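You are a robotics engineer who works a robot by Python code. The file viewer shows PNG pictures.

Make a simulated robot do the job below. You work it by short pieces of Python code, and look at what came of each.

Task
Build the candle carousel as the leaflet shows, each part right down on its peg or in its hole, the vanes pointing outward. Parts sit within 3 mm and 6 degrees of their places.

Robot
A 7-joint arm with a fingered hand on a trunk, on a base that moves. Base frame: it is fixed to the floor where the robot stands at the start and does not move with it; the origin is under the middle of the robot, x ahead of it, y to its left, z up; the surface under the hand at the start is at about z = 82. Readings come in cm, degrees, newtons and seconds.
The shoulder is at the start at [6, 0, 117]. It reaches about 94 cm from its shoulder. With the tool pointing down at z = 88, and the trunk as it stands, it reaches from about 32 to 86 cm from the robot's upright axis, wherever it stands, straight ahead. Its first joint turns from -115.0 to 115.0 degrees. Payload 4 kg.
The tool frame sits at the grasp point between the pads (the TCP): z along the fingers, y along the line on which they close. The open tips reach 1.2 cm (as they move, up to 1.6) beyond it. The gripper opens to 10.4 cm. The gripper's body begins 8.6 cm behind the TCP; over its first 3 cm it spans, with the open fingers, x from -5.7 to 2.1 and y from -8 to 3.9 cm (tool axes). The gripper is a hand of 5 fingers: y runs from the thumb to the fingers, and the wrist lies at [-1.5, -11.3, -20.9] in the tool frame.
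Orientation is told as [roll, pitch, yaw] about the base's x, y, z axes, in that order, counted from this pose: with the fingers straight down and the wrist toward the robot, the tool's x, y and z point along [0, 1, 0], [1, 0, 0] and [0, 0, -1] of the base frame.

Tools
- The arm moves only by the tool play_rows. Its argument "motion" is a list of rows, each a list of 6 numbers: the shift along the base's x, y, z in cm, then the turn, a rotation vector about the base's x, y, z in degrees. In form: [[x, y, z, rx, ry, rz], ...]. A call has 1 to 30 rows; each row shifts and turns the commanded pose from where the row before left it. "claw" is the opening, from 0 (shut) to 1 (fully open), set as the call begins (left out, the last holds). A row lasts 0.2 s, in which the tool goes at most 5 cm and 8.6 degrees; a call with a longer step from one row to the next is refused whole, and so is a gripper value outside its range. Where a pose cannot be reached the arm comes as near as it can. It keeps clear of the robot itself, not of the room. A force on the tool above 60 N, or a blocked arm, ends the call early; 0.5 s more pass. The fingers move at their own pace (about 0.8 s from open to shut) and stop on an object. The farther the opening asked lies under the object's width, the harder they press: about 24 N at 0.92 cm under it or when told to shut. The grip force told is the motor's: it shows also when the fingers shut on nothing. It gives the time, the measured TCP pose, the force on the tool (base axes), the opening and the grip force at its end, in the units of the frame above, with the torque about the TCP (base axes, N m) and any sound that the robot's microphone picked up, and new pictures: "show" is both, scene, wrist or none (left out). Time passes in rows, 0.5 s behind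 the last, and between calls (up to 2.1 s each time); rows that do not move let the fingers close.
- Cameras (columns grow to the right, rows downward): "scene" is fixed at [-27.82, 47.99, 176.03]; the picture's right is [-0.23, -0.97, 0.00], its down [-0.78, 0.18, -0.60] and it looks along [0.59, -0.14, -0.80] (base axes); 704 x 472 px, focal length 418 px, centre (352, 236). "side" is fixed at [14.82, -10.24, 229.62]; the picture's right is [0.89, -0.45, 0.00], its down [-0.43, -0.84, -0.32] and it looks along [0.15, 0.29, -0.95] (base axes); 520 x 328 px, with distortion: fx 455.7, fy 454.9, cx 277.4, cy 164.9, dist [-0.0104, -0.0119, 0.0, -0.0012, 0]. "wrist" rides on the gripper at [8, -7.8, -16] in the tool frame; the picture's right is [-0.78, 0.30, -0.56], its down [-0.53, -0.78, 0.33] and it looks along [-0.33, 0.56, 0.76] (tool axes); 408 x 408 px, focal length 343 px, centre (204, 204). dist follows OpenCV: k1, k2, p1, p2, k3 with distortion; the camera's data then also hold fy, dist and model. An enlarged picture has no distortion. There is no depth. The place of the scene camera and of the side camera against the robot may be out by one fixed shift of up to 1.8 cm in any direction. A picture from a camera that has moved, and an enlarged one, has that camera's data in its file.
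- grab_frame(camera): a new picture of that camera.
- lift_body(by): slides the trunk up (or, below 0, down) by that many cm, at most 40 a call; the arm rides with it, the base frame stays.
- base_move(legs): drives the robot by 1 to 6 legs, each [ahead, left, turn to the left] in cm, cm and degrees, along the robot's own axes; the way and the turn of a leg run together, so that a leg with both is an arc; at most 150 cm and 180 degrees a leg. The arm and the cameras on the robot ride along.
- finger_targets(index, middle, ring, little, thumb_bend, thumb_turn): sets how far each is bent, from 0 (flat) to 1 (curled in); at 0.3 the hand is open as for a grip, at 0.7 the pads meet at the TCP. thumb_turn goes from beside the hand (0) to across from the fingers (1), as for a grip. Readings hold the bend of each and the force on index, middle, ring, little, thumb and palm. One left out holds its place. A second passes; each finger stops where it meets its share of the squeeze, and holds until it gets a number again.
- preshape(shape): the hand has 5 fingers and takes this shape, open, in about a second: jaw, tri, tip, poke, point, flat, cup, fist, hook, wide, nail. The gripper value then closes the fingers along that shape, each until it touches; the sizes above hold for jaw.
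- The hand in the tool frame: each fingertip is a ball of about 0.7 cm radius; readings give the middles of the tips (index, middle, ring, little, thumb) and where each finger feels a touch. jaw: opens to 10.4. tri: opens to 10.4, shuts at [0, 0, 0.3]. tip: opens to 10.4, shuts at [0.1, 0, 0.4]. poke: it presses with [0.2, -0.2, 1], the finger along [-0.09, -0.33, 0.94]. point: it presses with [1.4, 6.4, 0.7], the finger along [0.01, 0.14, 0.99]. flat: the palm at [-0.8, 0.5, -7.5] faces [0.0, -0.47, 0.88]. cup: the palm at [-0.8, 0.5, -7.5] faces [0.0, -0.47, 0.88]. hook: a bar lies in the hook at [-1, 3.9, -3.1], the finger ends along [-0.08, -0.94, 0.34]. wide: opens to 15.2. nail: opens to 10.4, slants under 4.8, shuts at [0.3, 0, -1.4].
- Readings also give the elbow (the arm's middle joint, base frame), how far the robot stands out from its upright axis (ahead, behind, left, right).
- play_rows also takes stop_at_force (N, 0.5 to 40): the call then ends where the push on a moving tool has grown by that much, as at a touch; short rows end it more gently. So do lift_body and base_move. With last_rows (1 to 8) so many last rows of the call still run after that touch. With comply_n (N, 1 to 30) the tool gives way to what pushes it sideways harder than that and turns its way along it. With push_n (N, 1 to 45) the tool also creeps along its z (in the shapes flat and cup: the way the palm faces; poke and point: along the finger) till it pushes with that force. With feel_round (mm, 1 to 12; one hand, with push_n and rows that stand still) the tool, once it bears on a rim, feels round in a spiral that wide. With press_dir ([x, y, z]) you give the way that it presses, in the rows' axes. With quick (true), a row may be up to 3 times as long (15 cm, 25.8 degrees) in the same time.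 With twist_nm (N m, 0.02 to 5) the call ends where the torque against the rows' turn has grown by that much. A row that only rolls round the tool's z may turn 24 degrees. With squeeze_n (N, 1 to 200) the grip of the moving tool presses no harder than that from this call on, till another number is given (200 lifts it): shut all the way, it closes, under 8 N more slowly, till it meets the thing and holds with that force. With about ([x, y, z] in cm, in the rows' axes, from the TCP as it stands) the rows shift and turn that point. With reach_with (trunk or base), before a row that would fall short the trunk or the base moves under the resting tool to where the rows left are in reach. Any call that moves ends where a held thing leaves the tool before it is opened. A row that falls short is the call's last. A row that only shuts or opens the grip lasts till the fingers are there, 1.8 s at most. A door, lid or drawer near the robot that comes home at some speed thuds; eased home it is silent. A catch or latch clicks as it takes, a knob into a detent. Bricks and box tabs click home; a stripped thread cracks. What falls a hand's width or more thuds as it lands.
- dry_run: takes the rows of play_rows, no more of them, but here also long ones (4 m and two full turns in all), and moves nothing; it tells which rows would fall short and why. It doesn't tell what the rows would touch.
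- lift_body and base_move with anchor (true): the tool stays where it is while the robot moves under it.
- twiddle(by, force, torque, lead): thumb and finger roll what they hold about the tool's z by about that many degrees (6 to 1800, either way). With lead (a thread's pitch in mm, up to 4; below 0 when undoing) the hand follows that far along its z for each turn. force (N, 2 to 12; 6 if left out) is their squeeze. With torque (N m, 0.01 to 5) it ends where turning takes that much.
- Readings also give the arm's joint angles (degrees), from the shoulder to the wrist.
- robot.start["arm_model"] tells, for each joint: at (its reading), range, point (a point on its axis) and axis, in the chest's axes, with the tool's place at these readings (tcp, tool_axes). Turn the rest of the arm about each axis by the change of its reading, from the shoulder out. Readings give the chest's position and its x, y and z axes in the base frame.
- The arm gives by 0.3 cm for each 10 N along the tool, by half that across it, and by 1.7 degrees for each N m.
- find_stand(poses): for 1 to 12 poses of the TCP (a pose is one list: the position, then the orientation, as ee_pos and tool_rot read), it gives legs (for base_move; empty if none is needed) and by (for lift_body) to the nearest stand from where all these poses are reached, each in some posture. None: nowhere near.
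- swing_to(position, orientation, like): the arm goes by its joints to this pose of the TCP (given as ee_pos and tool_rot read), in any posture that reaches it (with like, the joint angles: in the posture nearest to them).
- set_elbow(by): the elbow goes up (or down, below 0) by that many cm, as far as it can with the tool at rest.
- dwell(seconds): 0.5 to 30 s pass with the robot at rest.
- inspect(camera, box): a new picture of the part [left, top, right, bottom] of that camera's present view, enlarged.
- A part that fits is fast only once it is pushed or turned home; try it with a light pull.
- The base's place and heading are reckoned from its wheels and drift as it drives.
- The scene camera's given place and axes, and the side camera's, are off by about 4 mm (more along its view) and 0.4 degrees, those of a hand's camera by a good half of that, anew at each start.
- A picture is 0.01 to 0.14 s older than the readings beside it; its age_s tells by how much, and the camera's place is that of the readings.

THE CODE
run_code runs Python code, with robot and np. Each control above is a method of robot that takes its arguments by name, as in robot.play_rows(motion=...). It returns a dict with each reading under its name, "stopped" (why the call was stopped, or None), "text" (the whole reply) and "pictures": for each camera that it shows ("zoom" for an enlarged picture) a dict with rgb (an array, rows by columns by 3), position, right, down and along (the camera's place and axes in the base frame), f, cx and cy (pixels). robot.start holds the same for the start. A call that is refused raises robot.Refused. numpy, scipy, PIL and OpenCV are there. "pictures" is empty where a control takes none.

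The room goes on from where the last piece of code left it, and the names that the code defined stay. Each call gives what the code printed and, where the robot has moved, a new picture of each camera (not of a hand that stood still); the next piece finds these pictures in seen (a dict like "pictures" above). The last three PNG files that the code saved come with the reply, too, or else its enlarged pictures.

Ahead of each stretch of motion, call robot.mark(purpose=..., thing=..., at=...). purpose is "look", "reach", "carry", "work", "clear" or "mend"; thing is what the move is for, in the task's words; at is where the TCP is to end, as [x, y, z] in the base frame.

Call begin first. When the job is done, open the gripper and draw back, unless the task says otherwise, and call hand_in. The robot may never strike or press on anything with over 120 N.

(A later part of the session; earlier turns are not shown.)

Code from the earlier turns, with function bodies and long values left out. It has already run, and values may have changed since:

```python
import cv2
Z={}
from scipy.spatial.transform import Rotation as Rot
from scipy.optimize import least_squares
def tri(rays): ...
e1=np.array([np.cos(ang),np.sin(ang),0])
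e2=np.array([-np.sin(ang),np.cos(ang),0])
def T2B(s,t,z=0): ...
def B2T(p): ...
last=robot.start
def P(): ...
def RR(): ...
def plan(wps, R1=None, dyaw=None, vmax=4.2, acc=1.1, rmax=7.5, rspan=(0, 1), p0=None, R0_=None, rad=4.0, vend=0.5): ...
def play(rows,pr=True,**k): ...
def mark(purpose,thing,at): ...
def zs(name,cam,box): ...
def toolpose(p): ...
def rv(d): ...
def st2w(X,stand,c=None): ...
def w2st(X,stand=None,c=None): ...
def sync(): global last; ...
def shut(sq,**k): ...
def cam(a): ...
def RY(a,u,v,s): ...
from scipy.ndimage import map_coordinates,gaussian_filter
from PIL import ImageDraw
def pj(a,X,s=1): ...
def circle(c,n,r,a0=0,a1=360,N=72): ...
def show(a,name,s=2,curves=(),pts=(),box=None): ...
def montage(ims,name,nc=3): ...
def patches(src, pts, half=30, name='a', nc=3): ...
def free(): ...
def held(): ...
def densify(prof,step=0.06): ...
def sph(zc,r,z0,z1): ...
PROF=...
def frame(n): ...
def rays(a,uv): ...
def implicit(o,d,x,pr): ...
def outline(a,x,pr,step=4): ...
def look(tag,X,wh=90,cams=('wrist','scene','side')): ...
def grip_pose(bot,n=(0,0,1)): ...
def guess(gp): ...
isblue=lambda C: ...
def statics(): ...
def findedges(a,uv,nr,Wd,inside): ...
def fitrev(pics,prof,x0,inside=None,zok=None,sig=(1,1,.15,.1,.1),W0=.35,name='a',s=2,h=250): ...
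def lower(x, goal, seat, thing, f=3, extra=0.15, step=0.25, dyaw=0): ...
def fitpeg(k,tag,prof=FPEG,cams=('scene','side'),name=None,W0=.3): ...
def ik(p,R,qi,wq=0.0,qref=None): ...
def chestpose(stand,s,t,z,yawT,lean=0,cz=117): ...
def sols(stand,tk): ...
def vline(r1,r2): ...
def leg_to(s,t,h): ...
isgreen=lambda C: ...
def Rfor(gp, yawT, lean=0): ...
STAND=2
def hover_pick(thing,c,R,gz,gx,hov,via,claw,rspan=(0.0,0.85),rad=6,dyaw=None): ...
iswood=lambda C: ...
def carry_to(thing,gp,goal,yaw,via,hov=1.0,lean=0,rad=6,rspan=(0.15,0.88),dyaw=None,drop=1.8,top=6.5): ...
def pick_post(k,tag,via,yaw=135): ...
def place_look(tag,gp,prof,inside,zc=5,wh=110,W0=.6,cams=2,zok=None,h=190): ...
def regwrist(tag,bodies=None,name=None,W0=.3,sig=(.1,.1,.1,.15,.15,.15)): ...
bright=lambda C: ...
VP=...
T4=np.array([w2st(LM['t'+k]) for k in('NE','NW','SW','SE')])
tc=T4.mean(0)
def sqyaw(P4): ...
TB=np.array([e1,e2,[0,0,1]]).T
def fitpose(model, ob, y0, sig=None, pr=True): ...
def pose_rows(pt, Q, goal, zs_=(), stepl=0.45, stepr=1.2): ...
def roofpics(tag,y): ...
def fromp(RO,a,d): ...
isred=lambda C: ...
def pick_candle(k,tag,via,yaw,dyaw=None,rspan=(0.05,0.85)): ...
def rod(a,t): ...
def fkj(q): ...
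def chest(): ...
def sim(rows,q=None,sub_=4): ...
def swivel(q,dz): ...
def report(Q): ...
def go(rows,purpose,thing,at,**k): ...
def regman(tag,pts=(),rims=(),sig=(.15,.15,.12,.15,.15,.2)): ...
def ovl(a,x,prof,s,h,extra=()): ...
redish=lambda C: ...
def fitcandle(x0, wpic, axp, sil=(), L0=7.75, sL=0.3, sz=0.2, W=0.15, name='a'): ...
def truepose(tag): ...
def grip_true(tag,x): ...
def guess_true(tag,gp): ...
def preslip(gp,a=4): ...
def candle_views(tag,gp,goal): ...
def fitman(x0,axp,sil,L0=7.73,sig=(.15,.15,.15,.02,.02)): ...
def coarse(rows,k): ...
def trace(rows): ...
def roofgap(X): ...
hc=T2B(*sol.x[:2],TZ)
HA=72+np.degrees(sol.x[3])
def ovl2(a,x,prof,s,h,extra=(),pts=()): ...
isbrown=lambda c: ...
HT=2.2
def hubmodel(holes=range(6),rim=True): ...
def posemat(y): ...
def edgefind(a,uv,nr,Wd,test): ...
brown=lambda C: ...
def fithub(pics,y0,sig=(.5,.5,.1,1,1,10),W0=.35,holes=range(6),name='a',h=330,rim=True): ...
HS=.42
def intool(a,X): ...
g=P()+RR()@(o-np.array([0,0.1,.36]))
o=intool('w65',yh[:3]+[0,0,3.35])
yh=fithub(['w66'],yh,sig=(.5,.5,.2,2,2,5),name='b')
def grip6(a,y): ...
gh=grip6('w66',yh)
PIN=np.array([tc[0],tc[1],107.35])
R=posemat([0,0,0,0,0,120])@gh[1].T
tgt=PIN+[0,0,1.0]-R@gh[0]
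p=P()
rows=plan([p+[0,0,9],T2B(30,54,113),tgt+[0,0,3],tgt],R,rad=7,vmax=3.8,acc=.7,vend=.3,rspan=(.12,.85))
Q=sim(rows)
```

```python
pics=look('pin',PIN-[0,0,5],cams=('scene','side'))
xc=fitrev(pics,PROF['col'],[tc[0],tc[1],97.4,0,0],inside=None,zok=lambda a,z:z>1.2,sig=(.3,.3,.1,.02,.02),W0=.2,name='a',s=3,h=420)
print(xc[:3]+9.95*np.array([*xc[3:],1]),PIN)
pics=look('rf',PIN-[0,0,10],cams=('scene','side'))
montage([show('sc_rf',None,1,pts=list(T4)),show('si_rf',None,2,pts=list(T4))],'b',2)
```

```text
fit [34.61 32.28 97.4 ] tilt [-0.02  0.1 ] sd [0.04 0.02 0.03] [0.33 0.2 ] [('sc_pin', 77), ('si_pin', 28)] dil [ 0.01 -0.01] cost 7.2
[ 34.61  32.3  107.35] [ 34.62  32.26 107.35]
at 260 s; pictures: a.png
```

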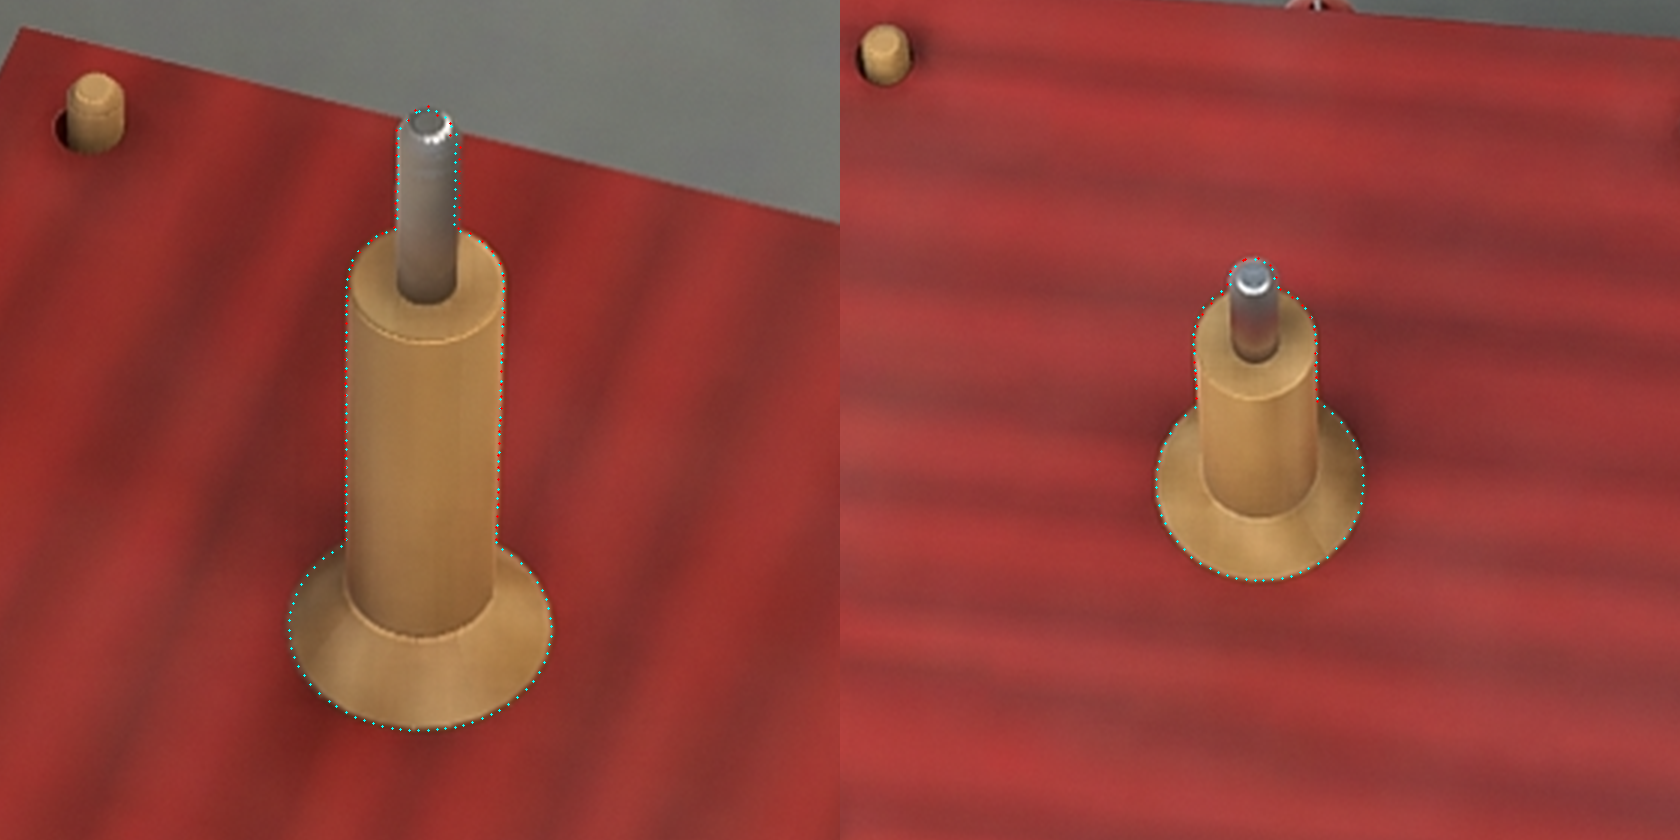

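```python
PIN=np.array([34.61,32.29,107.35])
mark('carry','hub',tgt-[0,0,3.9]);play(rows);print(tgt,sync(),last['joint angles'],last['elbow'])
def guess6(g6):
    M=RR()@g6[1]@TB.T;n=M[:,2];w=np.degrees(np.array([-n[1],n[0]]));M2=rv([*w,0]).T@M
    return np.array([*(P()+RR()@g6[0]),*w,np.degrees(np.arctan2(M2[1,0],M2[0,0]))])
y0=guess6(gh);print(y0);pics=look('67',y0[:3]+[0,0,1.5],wh=95);zs('w67_f','wrist',[0,0,408,408])['pose_id']='w67'
yw=fithub(['w67'],y0,sig=(.5,.5,.3,4,4,8),name='a');yf=fithub(['sc_67','si_67'],yw,sig=(.5,.5,.3,1,1,3),name='b')
show('w67_f','c',2,[circle([*PIN[:2],97.4],[0,0,1],1.77)],pts=list(T4))
```

```text
t 266.5 pos [ 34.41  32.3  112.04] T [ 12.3   45.56 112.04] rot [0.3, 0.0, 75.9] F [0.5, 0.1, 0.1] M [-0.01, -0.02, 0.0] gap 1.3 grip 12.0 ff [7.0, 6.3, 0.0, 0.0, 11.5, 0.0] stop None
   > touch: [[0.66, 0.88, 0.36], [-0.6, 1.05, 0.35], -, -, [0.05, -0.94, 0.32]]
   > joints allow a turn about the tool's z of: [90.0, -30.0]
[ 34.56  32.24 112.05] [ 34.41  32.34 112.04] [79.3, 22.2, 105.8, 126.9, 128.3, -29.6, -137.3] [37.66, -9.92, 149.45]
[ 34.45  32.35 108.35  -0.25   0.29 120.05]
hub [ 34.49  32.28 108.39  -1.5   -1.3  119.69] T [ 12.38  45.59 108.39] sd [0.02 0.02 0.03 0.27 0.24 0.12] [('w67', 51)] dil [0.] cost 1.0
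hub [ 34.43  32.05 108.33  -1.25  -1.32 119.72] T [ 12.45  45.36 108.33] sd [0.01 0.01 0.01 0.32 0.25 0.19] [('sc_67', 71), ('si_67', 26)] dil [-0. -0.] cost 2.3
at 266 s; pictures: scene, wrist, side, a.png, b.png, c.png
```

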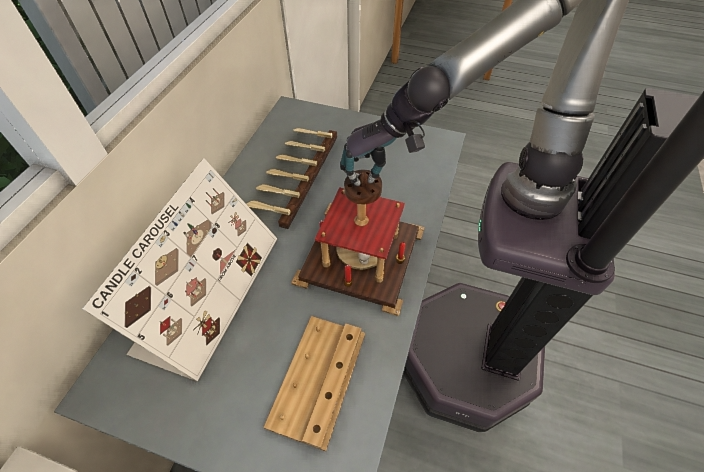

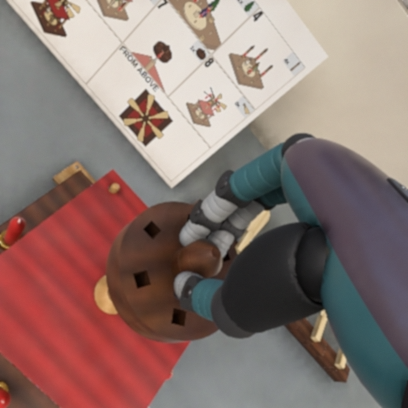

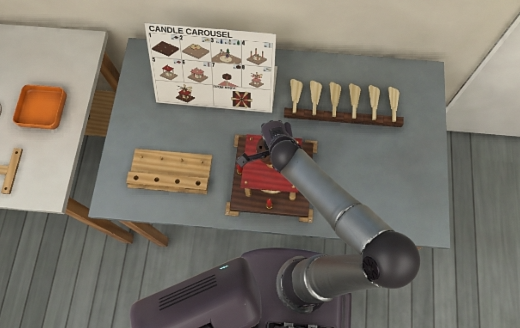

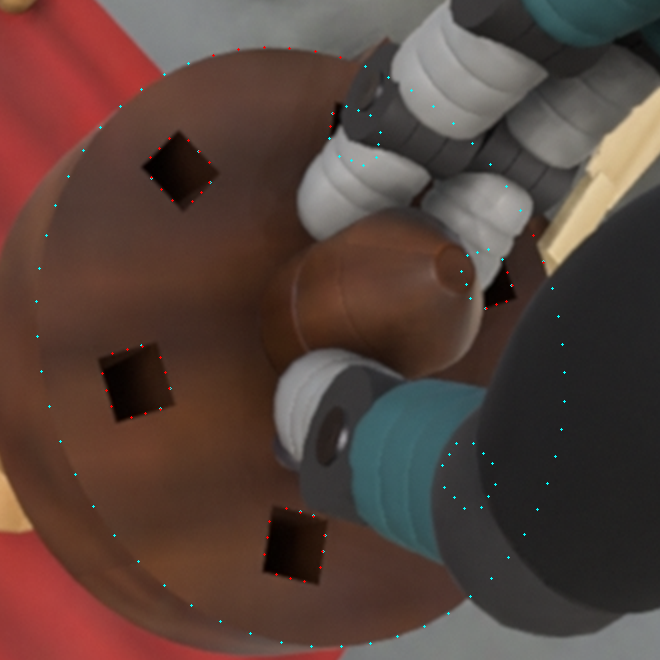

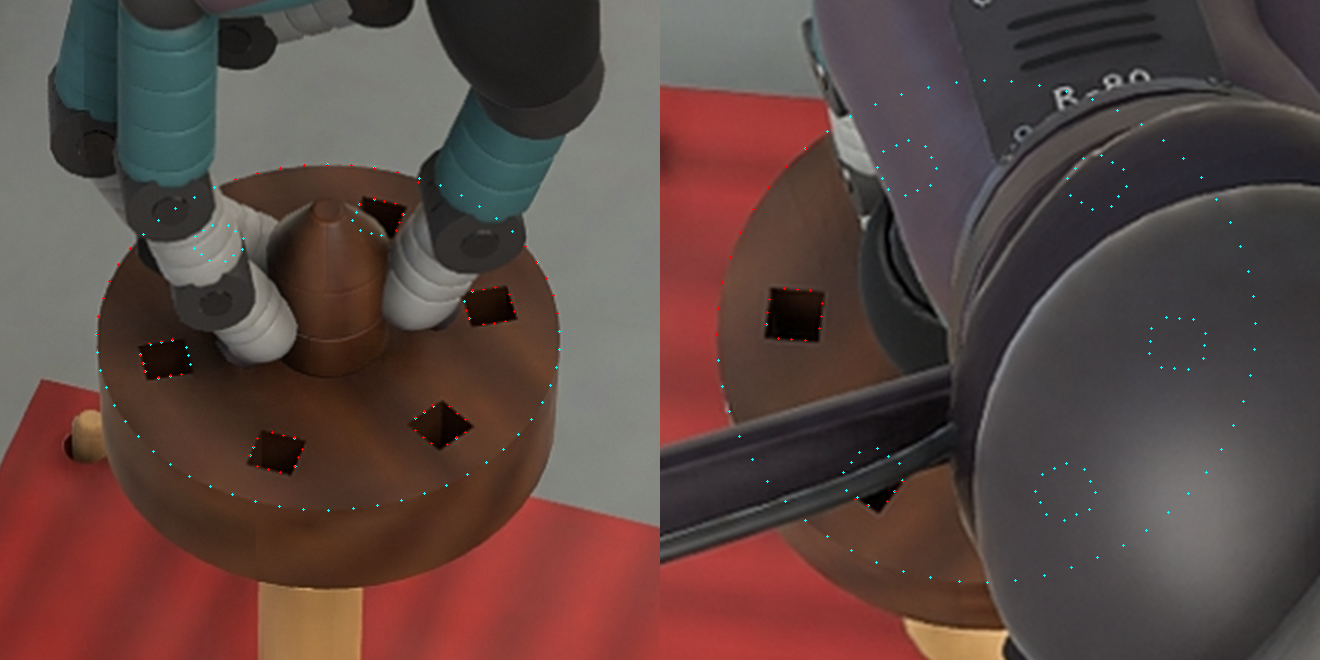

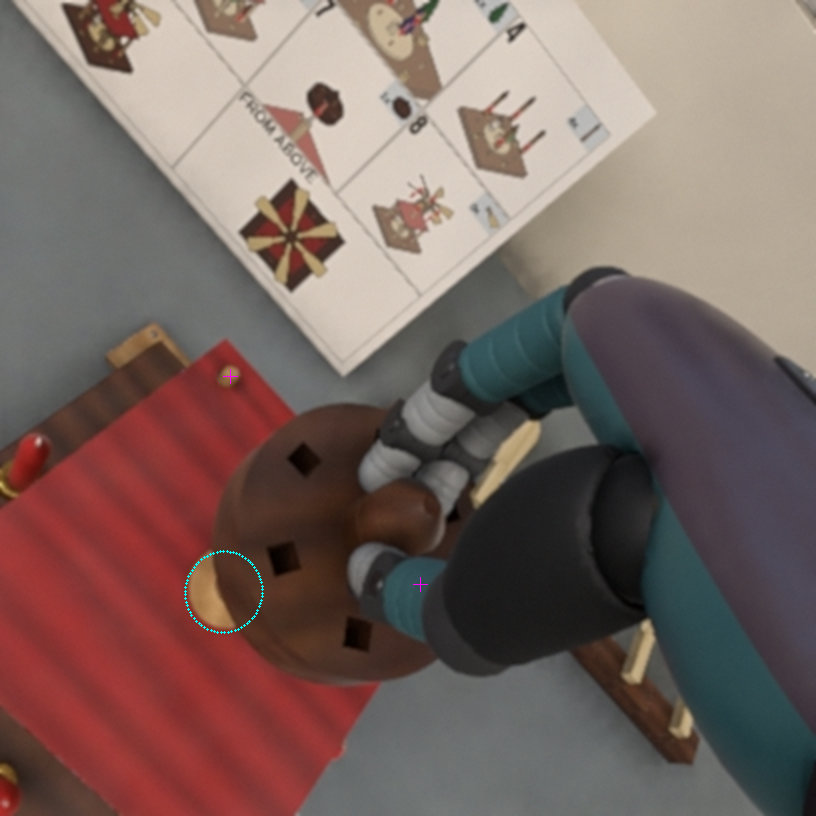

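```python
def fixrot(y,yaw=None):
    return Rot.from_matrix(posemat([0,0,0,0,0,y[5] if yaw is None else yaw])@posemat(y).T)
y=yf.copy();y[3:5]=(yf[3:5]+yw[3:5])/2;sync()
rows,end=pose_rows(y[:3],fixrot(y,120),PIN+[0,0,.3]);mark('carry','hub',end-[0,0,3.2]);play(rows,stop_at_force=3);sync()
pics=look('68',PIN+[0,0,1.5],wh=95)
yw=fithub(['w68'],guess6(grip6('w67',yw)),sig=(.5,.5,.3,4,4,8),name=None);yf=fithub(['sc_68','si_68'],yw,sig=(.5,.5,.3,.4,.4,1),name='b');print(yf[:3]-PIN)
```

```text
t 267.5 pos [ 34.72  32.36 111.49] T [ 12.54  45.78 111.49] rot [1.7, -1.3, 76.2] F [0.0, 0.7, -1.4] M [0.01, 0.02, 0.01] gap 1.36 grip 12.2 ff [6.6, 4.4, 0.1, 0.0, 11.2, 0.0] stop None
   > touch: [[0.77, 0.87, 0.41], [-0.67, 0.91, 0.43], -, -, [-0.01, -0.93, 0.25]]
   > joints allow a turn about the tool's z of: [90.0, -30.0]
hub [ 34.72  32.44 107.76   0.65   1.03 121.17] T [ 12.5   45.85 107.76] sd [0.02 0.02 0.03 0.26 0.27 0.12] [('w68', 46)] dil [0.] cost 1.4
hub [ 34.61  32.37 107.66   0.89   0.98 121.33] T [ 12.43  45.73 107.66] sd [0.01 0.01 0.01 0.26 0.21 0.21] [('sc_68', 66), ('si_68', 21)] dil [-0.  0.] cost 2.3
[-0.    0.08  0.31]
at 268 s; pictures: scene, wrist, side, b.png
```

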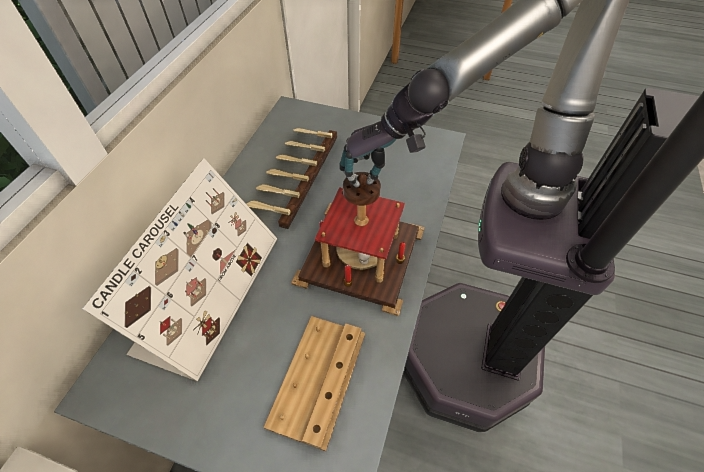

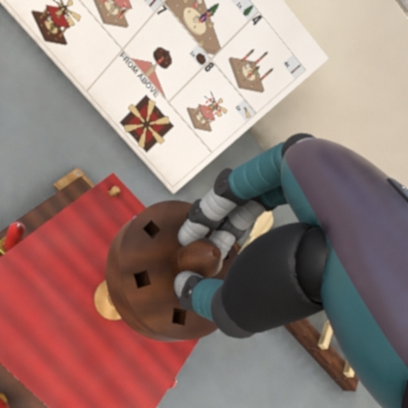

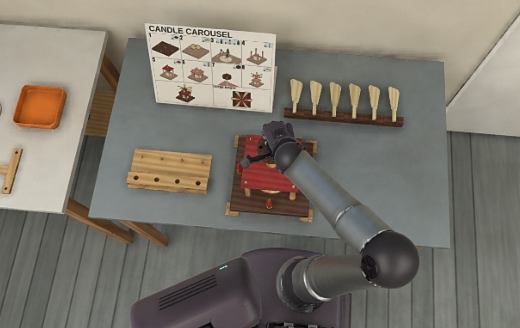

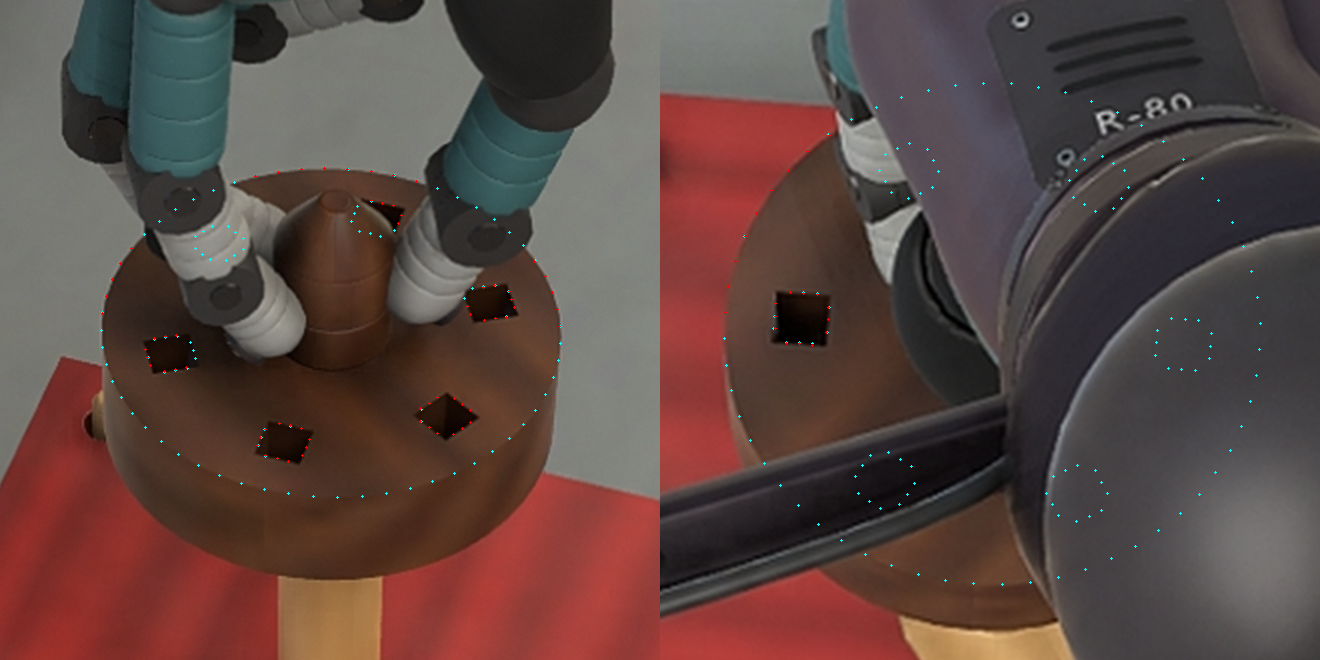

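```python
y=yf.copy();y[3:5]=0.8*(yf[3:5]+yw[3:5])/2;sync();tot=107.5-104.4+.25;N=13
rows,end=pose_rows(y[:3],fixrot(y,120.2),PIN+[0,0,.15],[tot/N]*N);mark('carry','hub',end+[0,0,.25]);play(rows,stop_at_force=3.5);print(sync())
pics=look('69',PIN+[0,0,-1],wh=95)
yw=fithub(['w69'],guess6(grip6('w68',yw)),sig=(.5,.5,.3,4,4,8),name=None);yf=fithub(['sc_69','si_69'],yw,sig=(.5,.5,.3,.4,.4,1),name='b');print(yf[:3]-PIN)
```

```text
t 271.3 pos [ 34.39  32.35 108.13] T [ 12.26  45.59 108.13] rot [1.0, -0.8, 75.2] F [0.9, -0.7, 0.2] M [0.0, -0.05, 0.0] gap 1.37 grip 11.7 ff [8.2, 5.2, 0.0, 0.0, 11.8, 0.1] stop stopped in row 15: the force on the tool changed by as much as was asked; the commanded pose now lies on the row's line, as far along as the tool got
   > touch: [[0.71, 0.88, 0.46], [-0.64, 0.89, 0.37], -, -, [-0.01, -1.02, 0.28]]
   > joints allow a turn about the tool's z of: [340.0, -30.0]
   > stopped in row 15: the force on the tool changed by as much as was asked; the commanded pose now lies on the row's line, as far along as the tool got
[ 34.52  32.44 108.05]
hub [ 34.54  32.48 104.42  -0.18   0.01 120.12] T [ 12.32  45.79 104.42] sd [0.02 0.02 0.03 0.25 0.27 0.12] [('w69', 48)] dil [0.] cost 1.1
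hub [ 34.56  32.27 104.41  -0.05  -0.02 120.22] T [ 12.45  45.61 104.41] sd [0.01 0.01 0.01 0.27 0.21 0.2 ] [('sc_69', 70), ('si_69', 22)] dil [-0. -0.] cost 1.4
[-0.05 -0.02 -2.94]
at 271 s; pictures: scene, wrist, side, b.png
```

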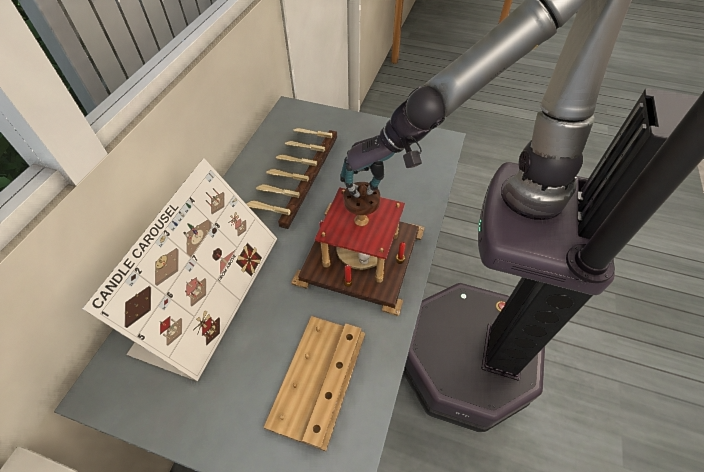

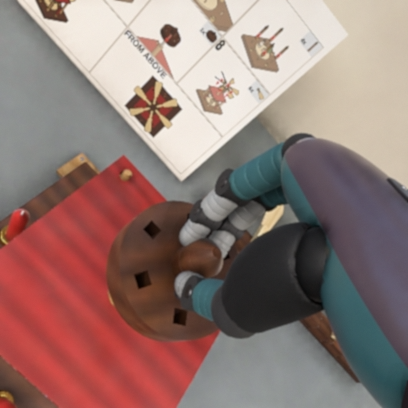

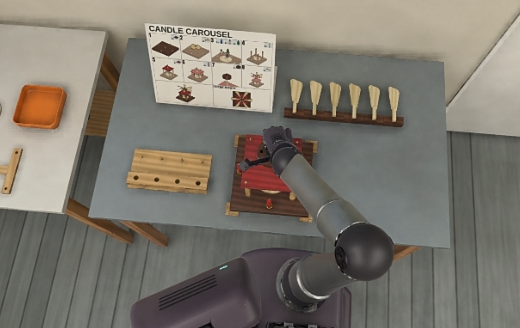

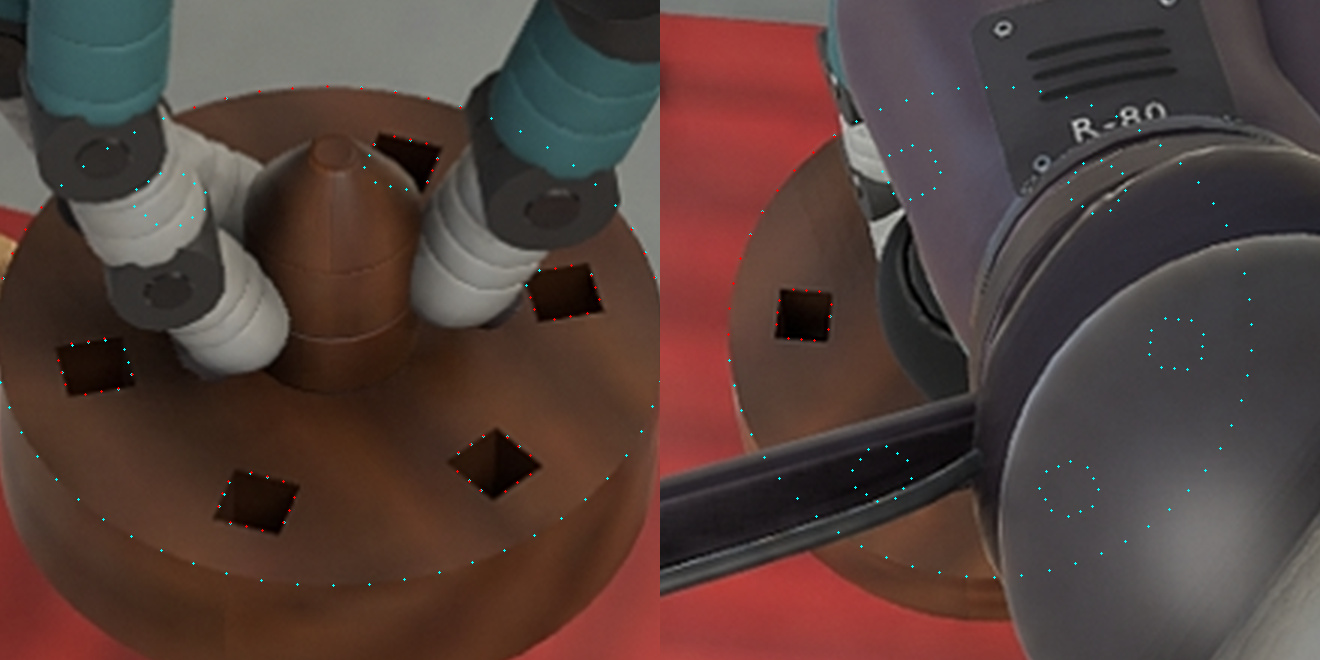

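```python
HUB=yf.copy();print(VP);print(last['joint angles'])
for i,(nm,X) in enumerate((('va',T2B(21.5,75,85)),('vb',T2B(35.5,75,85)),('vc',T2B(49.5,75,85)))): look(nm,X,cams=('scene','side'))
show('sc_va','a',2);show('si_va','b',3)
```

```text
{'sc_v40': (2, {'v1': {'IL': (685, 657), 'IR': (703, 624), 'OL': (491, 615), 'OR': (507, 581), 'ILb': (692, 693)}, 'v2': {'IL': (809, 441), 'IR': (824, 409), 'OL': (615, 401), 'OR': (630, 369), 'ILb': (815, 475)}, 'v3': {'IL': (920, 237), 'IR': (934, 207), 'OL': (731, 198), 'OR': (747, 168), 'ILb': (926, 271)}}), 'si_v40': (2, {'v1': {'IL': (189, 483), 'IR': (227, 485), 'OL': (201, 336), 'OR': (238, 338), 'ILb': (187, 502)}, 'v2': {'IL': (429, 503), 'IR': (468, 505), 'OL': (440, 354), 'OR': (477, 356), 'ILb': (427, 522)}, 'v3': {'IL': (671, 521), 'IR': (711, 524), 'OL': (679, 374), 'OR': (717, 376), 'ILb': (667, 541)}}), 'w40v': (3, {'v2': {'IL': (162, 231), 'IR': (199, 327), 'OL': (474, 253), 'OR': (513, 336), 'ILb': (109, 301)}, 'v3': {'IL': (422, 783), 'IR': (468, 879), 'OL': (721, 759), 'OR': (761, 843), 'ILb': (367, 848)}})}
[68.6, 14.4, 88.9, 130.5, 128.5, -16.3, -135.0]
at 271 s; pictures: a.png, b.png
```

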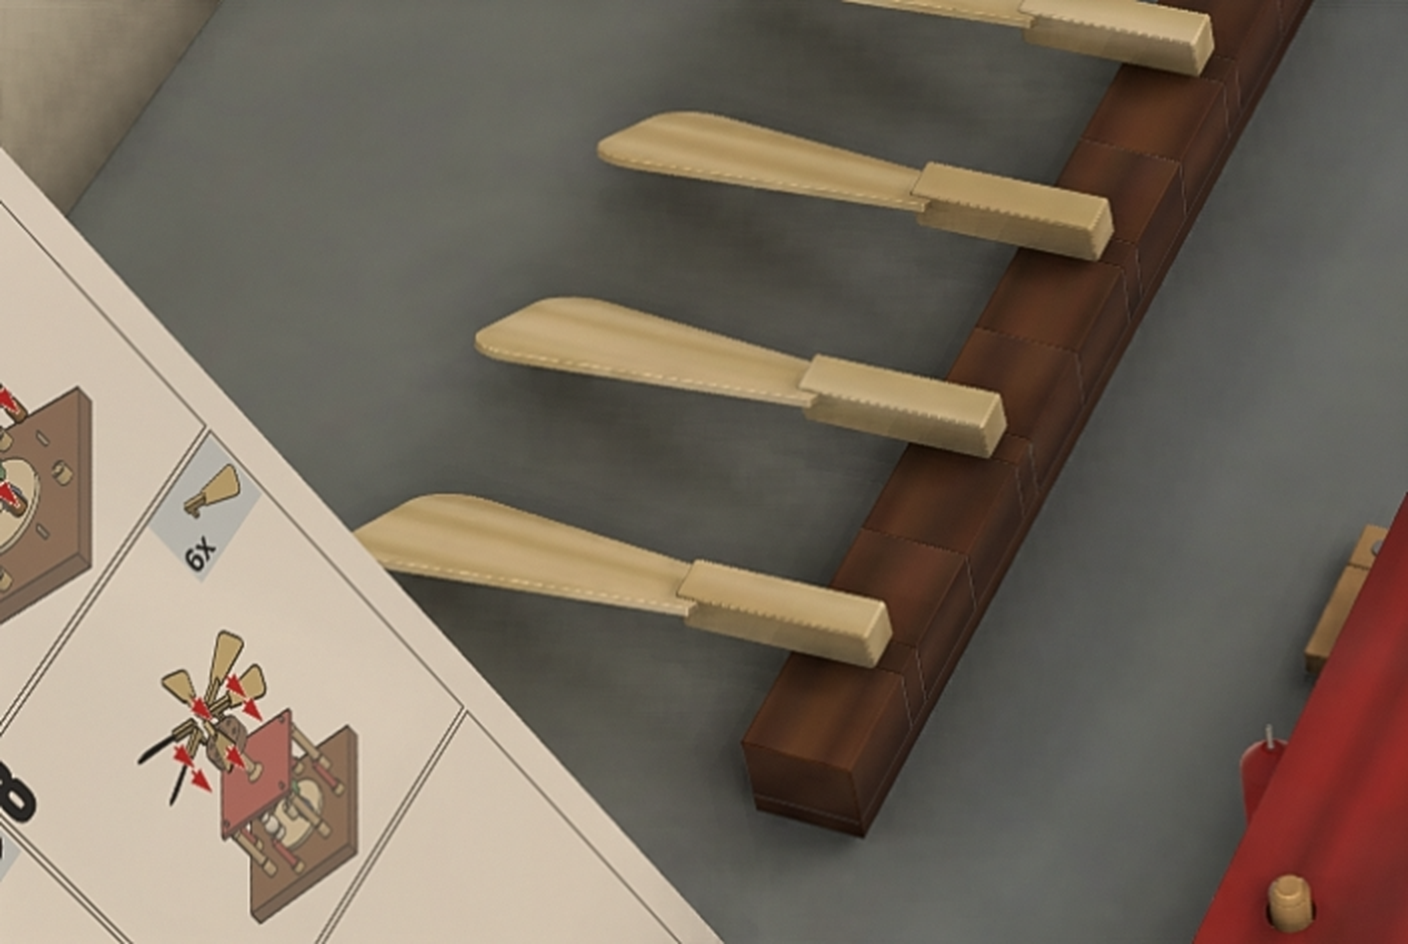

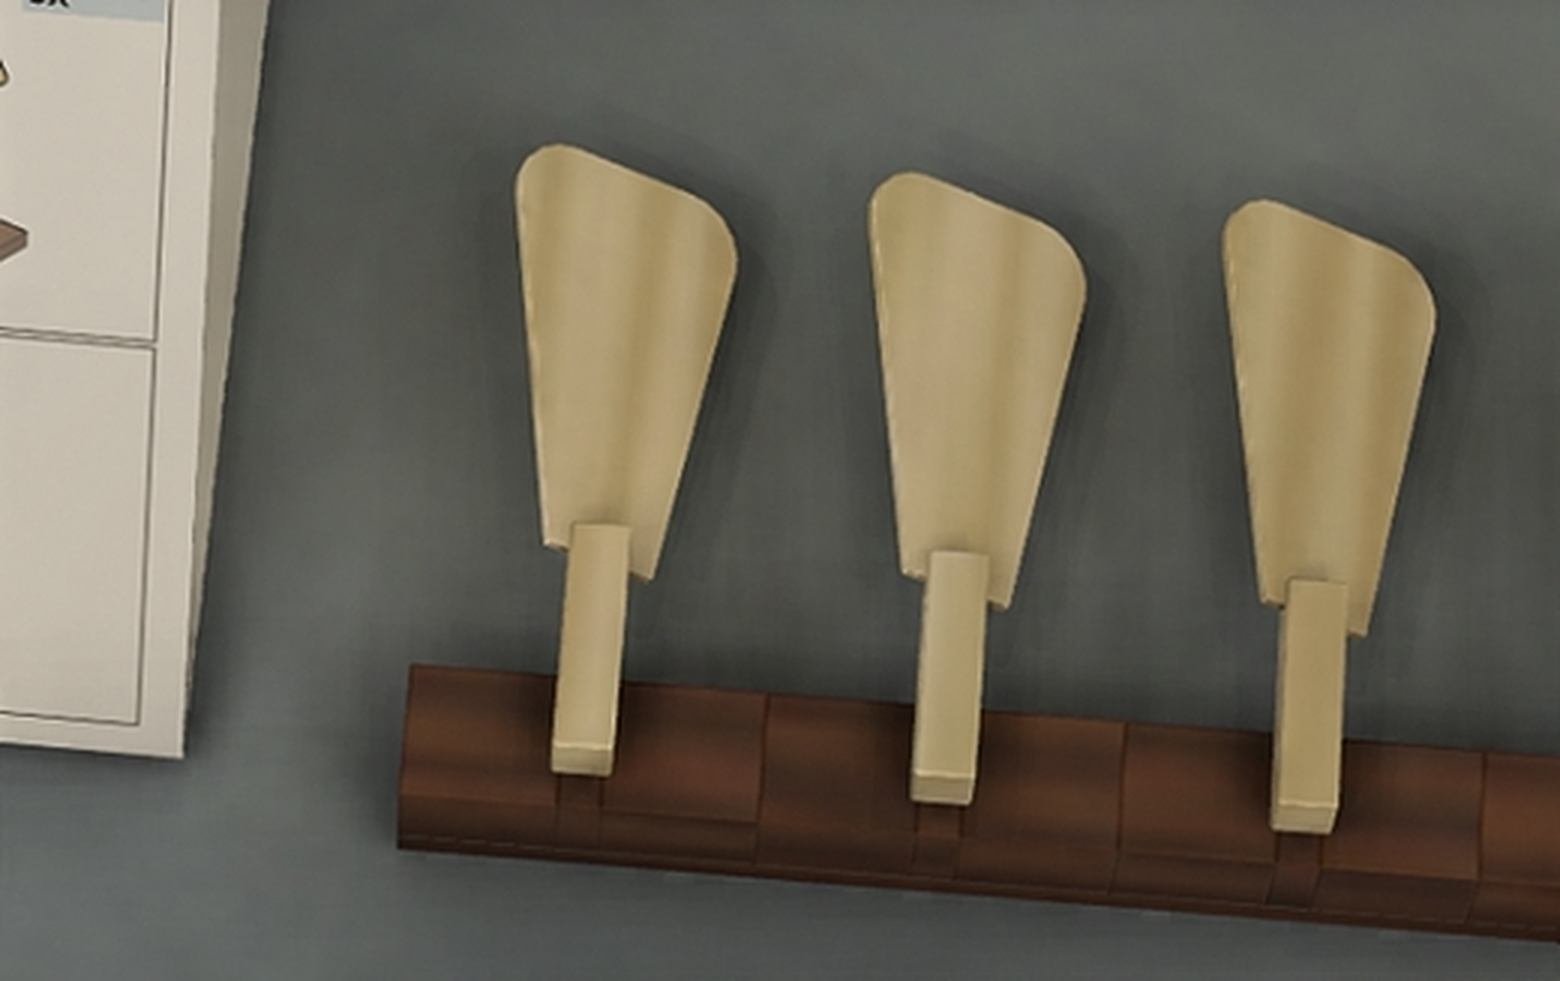

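```python
from scipy.spatial import ConvexHull
VS=dict(a=.8,L=4.15,W=1.1,H=1.2,x0=3.7,x1=12.4,w0=1.2,w1=2.5,rc=1.0,th=.25,be=33.,zb=.6,pw=.35,pl=1.8,pc=.1)
def vparts(S,peg=False):
    box=np.array([[x,y,z] for x in(-S['a'],S['L']) for y in(-S['W']/2,S['W']/2) for z in(0,S['H'])])
    an=np.radians(np.arange(0,106,15));o=[[S['x0'],S['w0']]]+[[S['x1']-S['rc']+S['rc']*np.cos(t),S['w1']-S['rc']+S['rc']*np.sin(t)] for t in an]
    o=np.array(o+[[x,-y] for x,y in o]);b=np.radians(S['be']);u=np.array([0,np.cos(b),np.sin(b)]);n=np.array([0,-np.sin(b),np.cos(b)])
    bl=np.array([np.array([x,0,S['zb']])+y*u+k*S['th']/2*n for x,y in o for k in(-1,1)])
    out=[box,bl]
    if peg: out.append(np.array([[x*w,y*w,z] for x in(-1,1) for y in(-1,1) for w,z in((S['pw'],0),(S['pw'],-S['pl']+2*S['pc']),(S['pw']-S['pc'],-S['pl']))]))
    return out
def vsamples(a,y,S,peg=False,step=.25):
    parts=vparts(S,peg);Rm=posemat(y);UV=[pj(a,y[:3]+p@Rm.T) for p in parts];Hs=[ConvexHull(u) for u in UV];pxcm=Z[a]['f']/((st2w(y[:3],STAND)-cam(a)['position'])@cam(a)['along']);out=[];off=0
    for k,(u,h) in enumerate(zip(UV,Hs)):
        v=h.vertices
        for i,j in zip(v,np.roll(v,-1)):
            d=u[j]-u[i];l=np.linalg.norm(d)/pxcm
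            if l<.08: continue
            nr=np.array([d[1],-d[0]])/np.linalg.norm(d);n=max(1,int(round(l/(step*(2 if k==1 and l>3 else 1)))))
            for f in (np.arange(n)+.5)/n:
                q=u[i]+f*d
                if any((Hs[m].equations@[*q,1]).max()<.08*pxcm for m in range(len(Hs)) if m!=k): continue
                out.append((off+i,off+j,f,k,*q,*nr))
        off+=len(u)
    return np.array(out),pxcm
def pale(C): return (C[...,0]>C[...,2]*1.2)&(C[...,1]>C[...,0]*.76)&(C[...,0]>60)
def vtest(I,O): return pale(I)&(~pale(O)|(I.sum(-1)>1.35*O.sum(-1)))
def vedges(a,y,S,Wc,peg,test=vtest):
    sm,pxcm=vsamples(a,y,S,peg);e,ok=edgefind(a,sm[:,4:6],sm[:,6:8],max(2,int(Wc*pxcm)),test);return a,sm[ok],e[ok],pxcm,sm
def vres(d,y,S,peg,dil=0):
    a,sm,e,pxcm,_=d;V=np.concatenate(vparts(S,peg));X=V[sm[:,0].astype(int)]*(1-sm[:,2:3])+V[sm[:,1].astype(int)]*sm[:,2:3]
    q=(((pj(a,y[:3]+X@posemat(y).T)-e)*sm[:,6:8]).sum(1)/pxcm+dil)/(.015 if a[0]=='w' else .03);return np.sqrt(25/max(len(e),25))*np.sign(q)*np.sqrt(np.log1p(q*q))
def vdraw(a,dats,s):
    im=show(a,None,s);d=ImageDraw.Draw(im)
    for b,sm,e,pxcm,al in dats:
        if b!=a: continue
        for u,v in al[:,4:6]*s: d.ellipse([u-1.5,v-1.5,u+.5,v+.5],fill=(0,255,255))
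        for u,v in e*s: d.ellipse([u-1.5,v-1.5,u+.5,v+.5],fill=(255,0,0))
    return im
# rack corners
for nm,A,B in(('front left top',(850,770),(402,793)),('back left top',(741,742),(411,664))):
    X,e=tri([RY('sc_va',*A,2),RY('si_va',*B,3)]);print(nm,B2T(X),e)
YV=[np.array([*T2B(18.05+7*i,69.75,84.85),0,0,90.]) for i in range(6)]
for y in YV: y[3:5]=-3*e1[:2]
vp={0:['va'],1:['va','vb'],2:['va','vb'],3:['vb','vc'],4:['vb','vc'],5:['vc']};keys=['L','W','H','x0','x1','w0','w1','rc','th','be','zb']
S=dict(VS);Y0=np.array(YV);Y=Y0.copy()
for Wc in(.45,.3,.18,.1):
    D=[(i,vedges(c+t,Y[i],S,Wc,False)) for i in range(6) for t in vp[i] for c in('sc_','si_')];D=[d for d in D if len(d[1][2])>3]
    def res(z):
        S2=dict(S,**dict(zip(keys,z[36:47])));Yz=z[:36].reshape(6,6)
        return np.concatenate([vres(d,Yz[i],S2,False,z[47+(d[0][1]=='i')]) for i,d in D]+[((Yz-Y0)/[.3,.3,.15,2,2,3]).ravel(),(z[36:47]-[VS[k] for k in keys])/([.3]*9+[8,.1]),z[47:]/.02])
    sol=least_squares(res,np.concatenate([Y.ravel(),[S[k] for k in keys],[0,0]]),max_nfev=12,x_scale=[1,1,1,10,10,10]*6+[1]*9+[10,1,1,1]);Y=sol.x[:36].reshape(6,6);S.update(zip(keys,sol.x[36:47]))
print({k:round(float(v),2) for k,v in S.items()},sol.x[47:],sol.cost)
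for y in Y: print(B2T(y[:3]),'pitch/roll',np.array([y[3:5]@e1[:2],y[3:5]@e2[:2]]),y[5])
D=[(i,vedges(c+'va',Y[i],S,.1,False)) for i in range(3) for c in('sc_','si_')]
vdraw('sc_va',[d for i,d in D],2).save('a.png');vdraw('si_va',[d for i,d in D],3).save('b.png')
```

```text
front left top [14.6  68.31 84.65] [np.float64(0.008330389462339726), np.float64(0.008330389462367608)]
back left top [14.54 71.07 84.69] [np.float64(0.011102356936723807), np.float64(0.011102356936729127)]
{'a': 0.8, 'L': 4.14, 'W': 1.16, 'H': 1.11, 'x0': 3.66, 'x1': 12.46, 'w0': 1.19, 'w1': 2.54, 'rc': 1.19, 'th': 0.22, 'be': 30.03, 'zb': 0.55, 'pw': 0.35, 'pl': 1.8, 'pc': 0.1} [0.01 0.01] 17.14521875606308
[18.04 69.75 84.8 ] pitch/roll [-2.58 -0.04] 90.00912965189579
[25.05 69.74 84.78] pitch/roll [-2.52  0.05] 90.04283863708277
[32.06 69.75 84.79] pitch/roll [-2.54 -0.05] 90.04368634312667
[39.06 69.74 84.8 ] pitch/roll [-2.56 -0.09] 90.03295509031419
[46.06 69.74 84.81] pitch/roll [-2.58 -0.03] 89.98685023111624
[53.06 69.74 84.81] pitch/roll [-2.6  -0.05] 89.96325668873209
at 271 s; pictures: a.png, b.png
```

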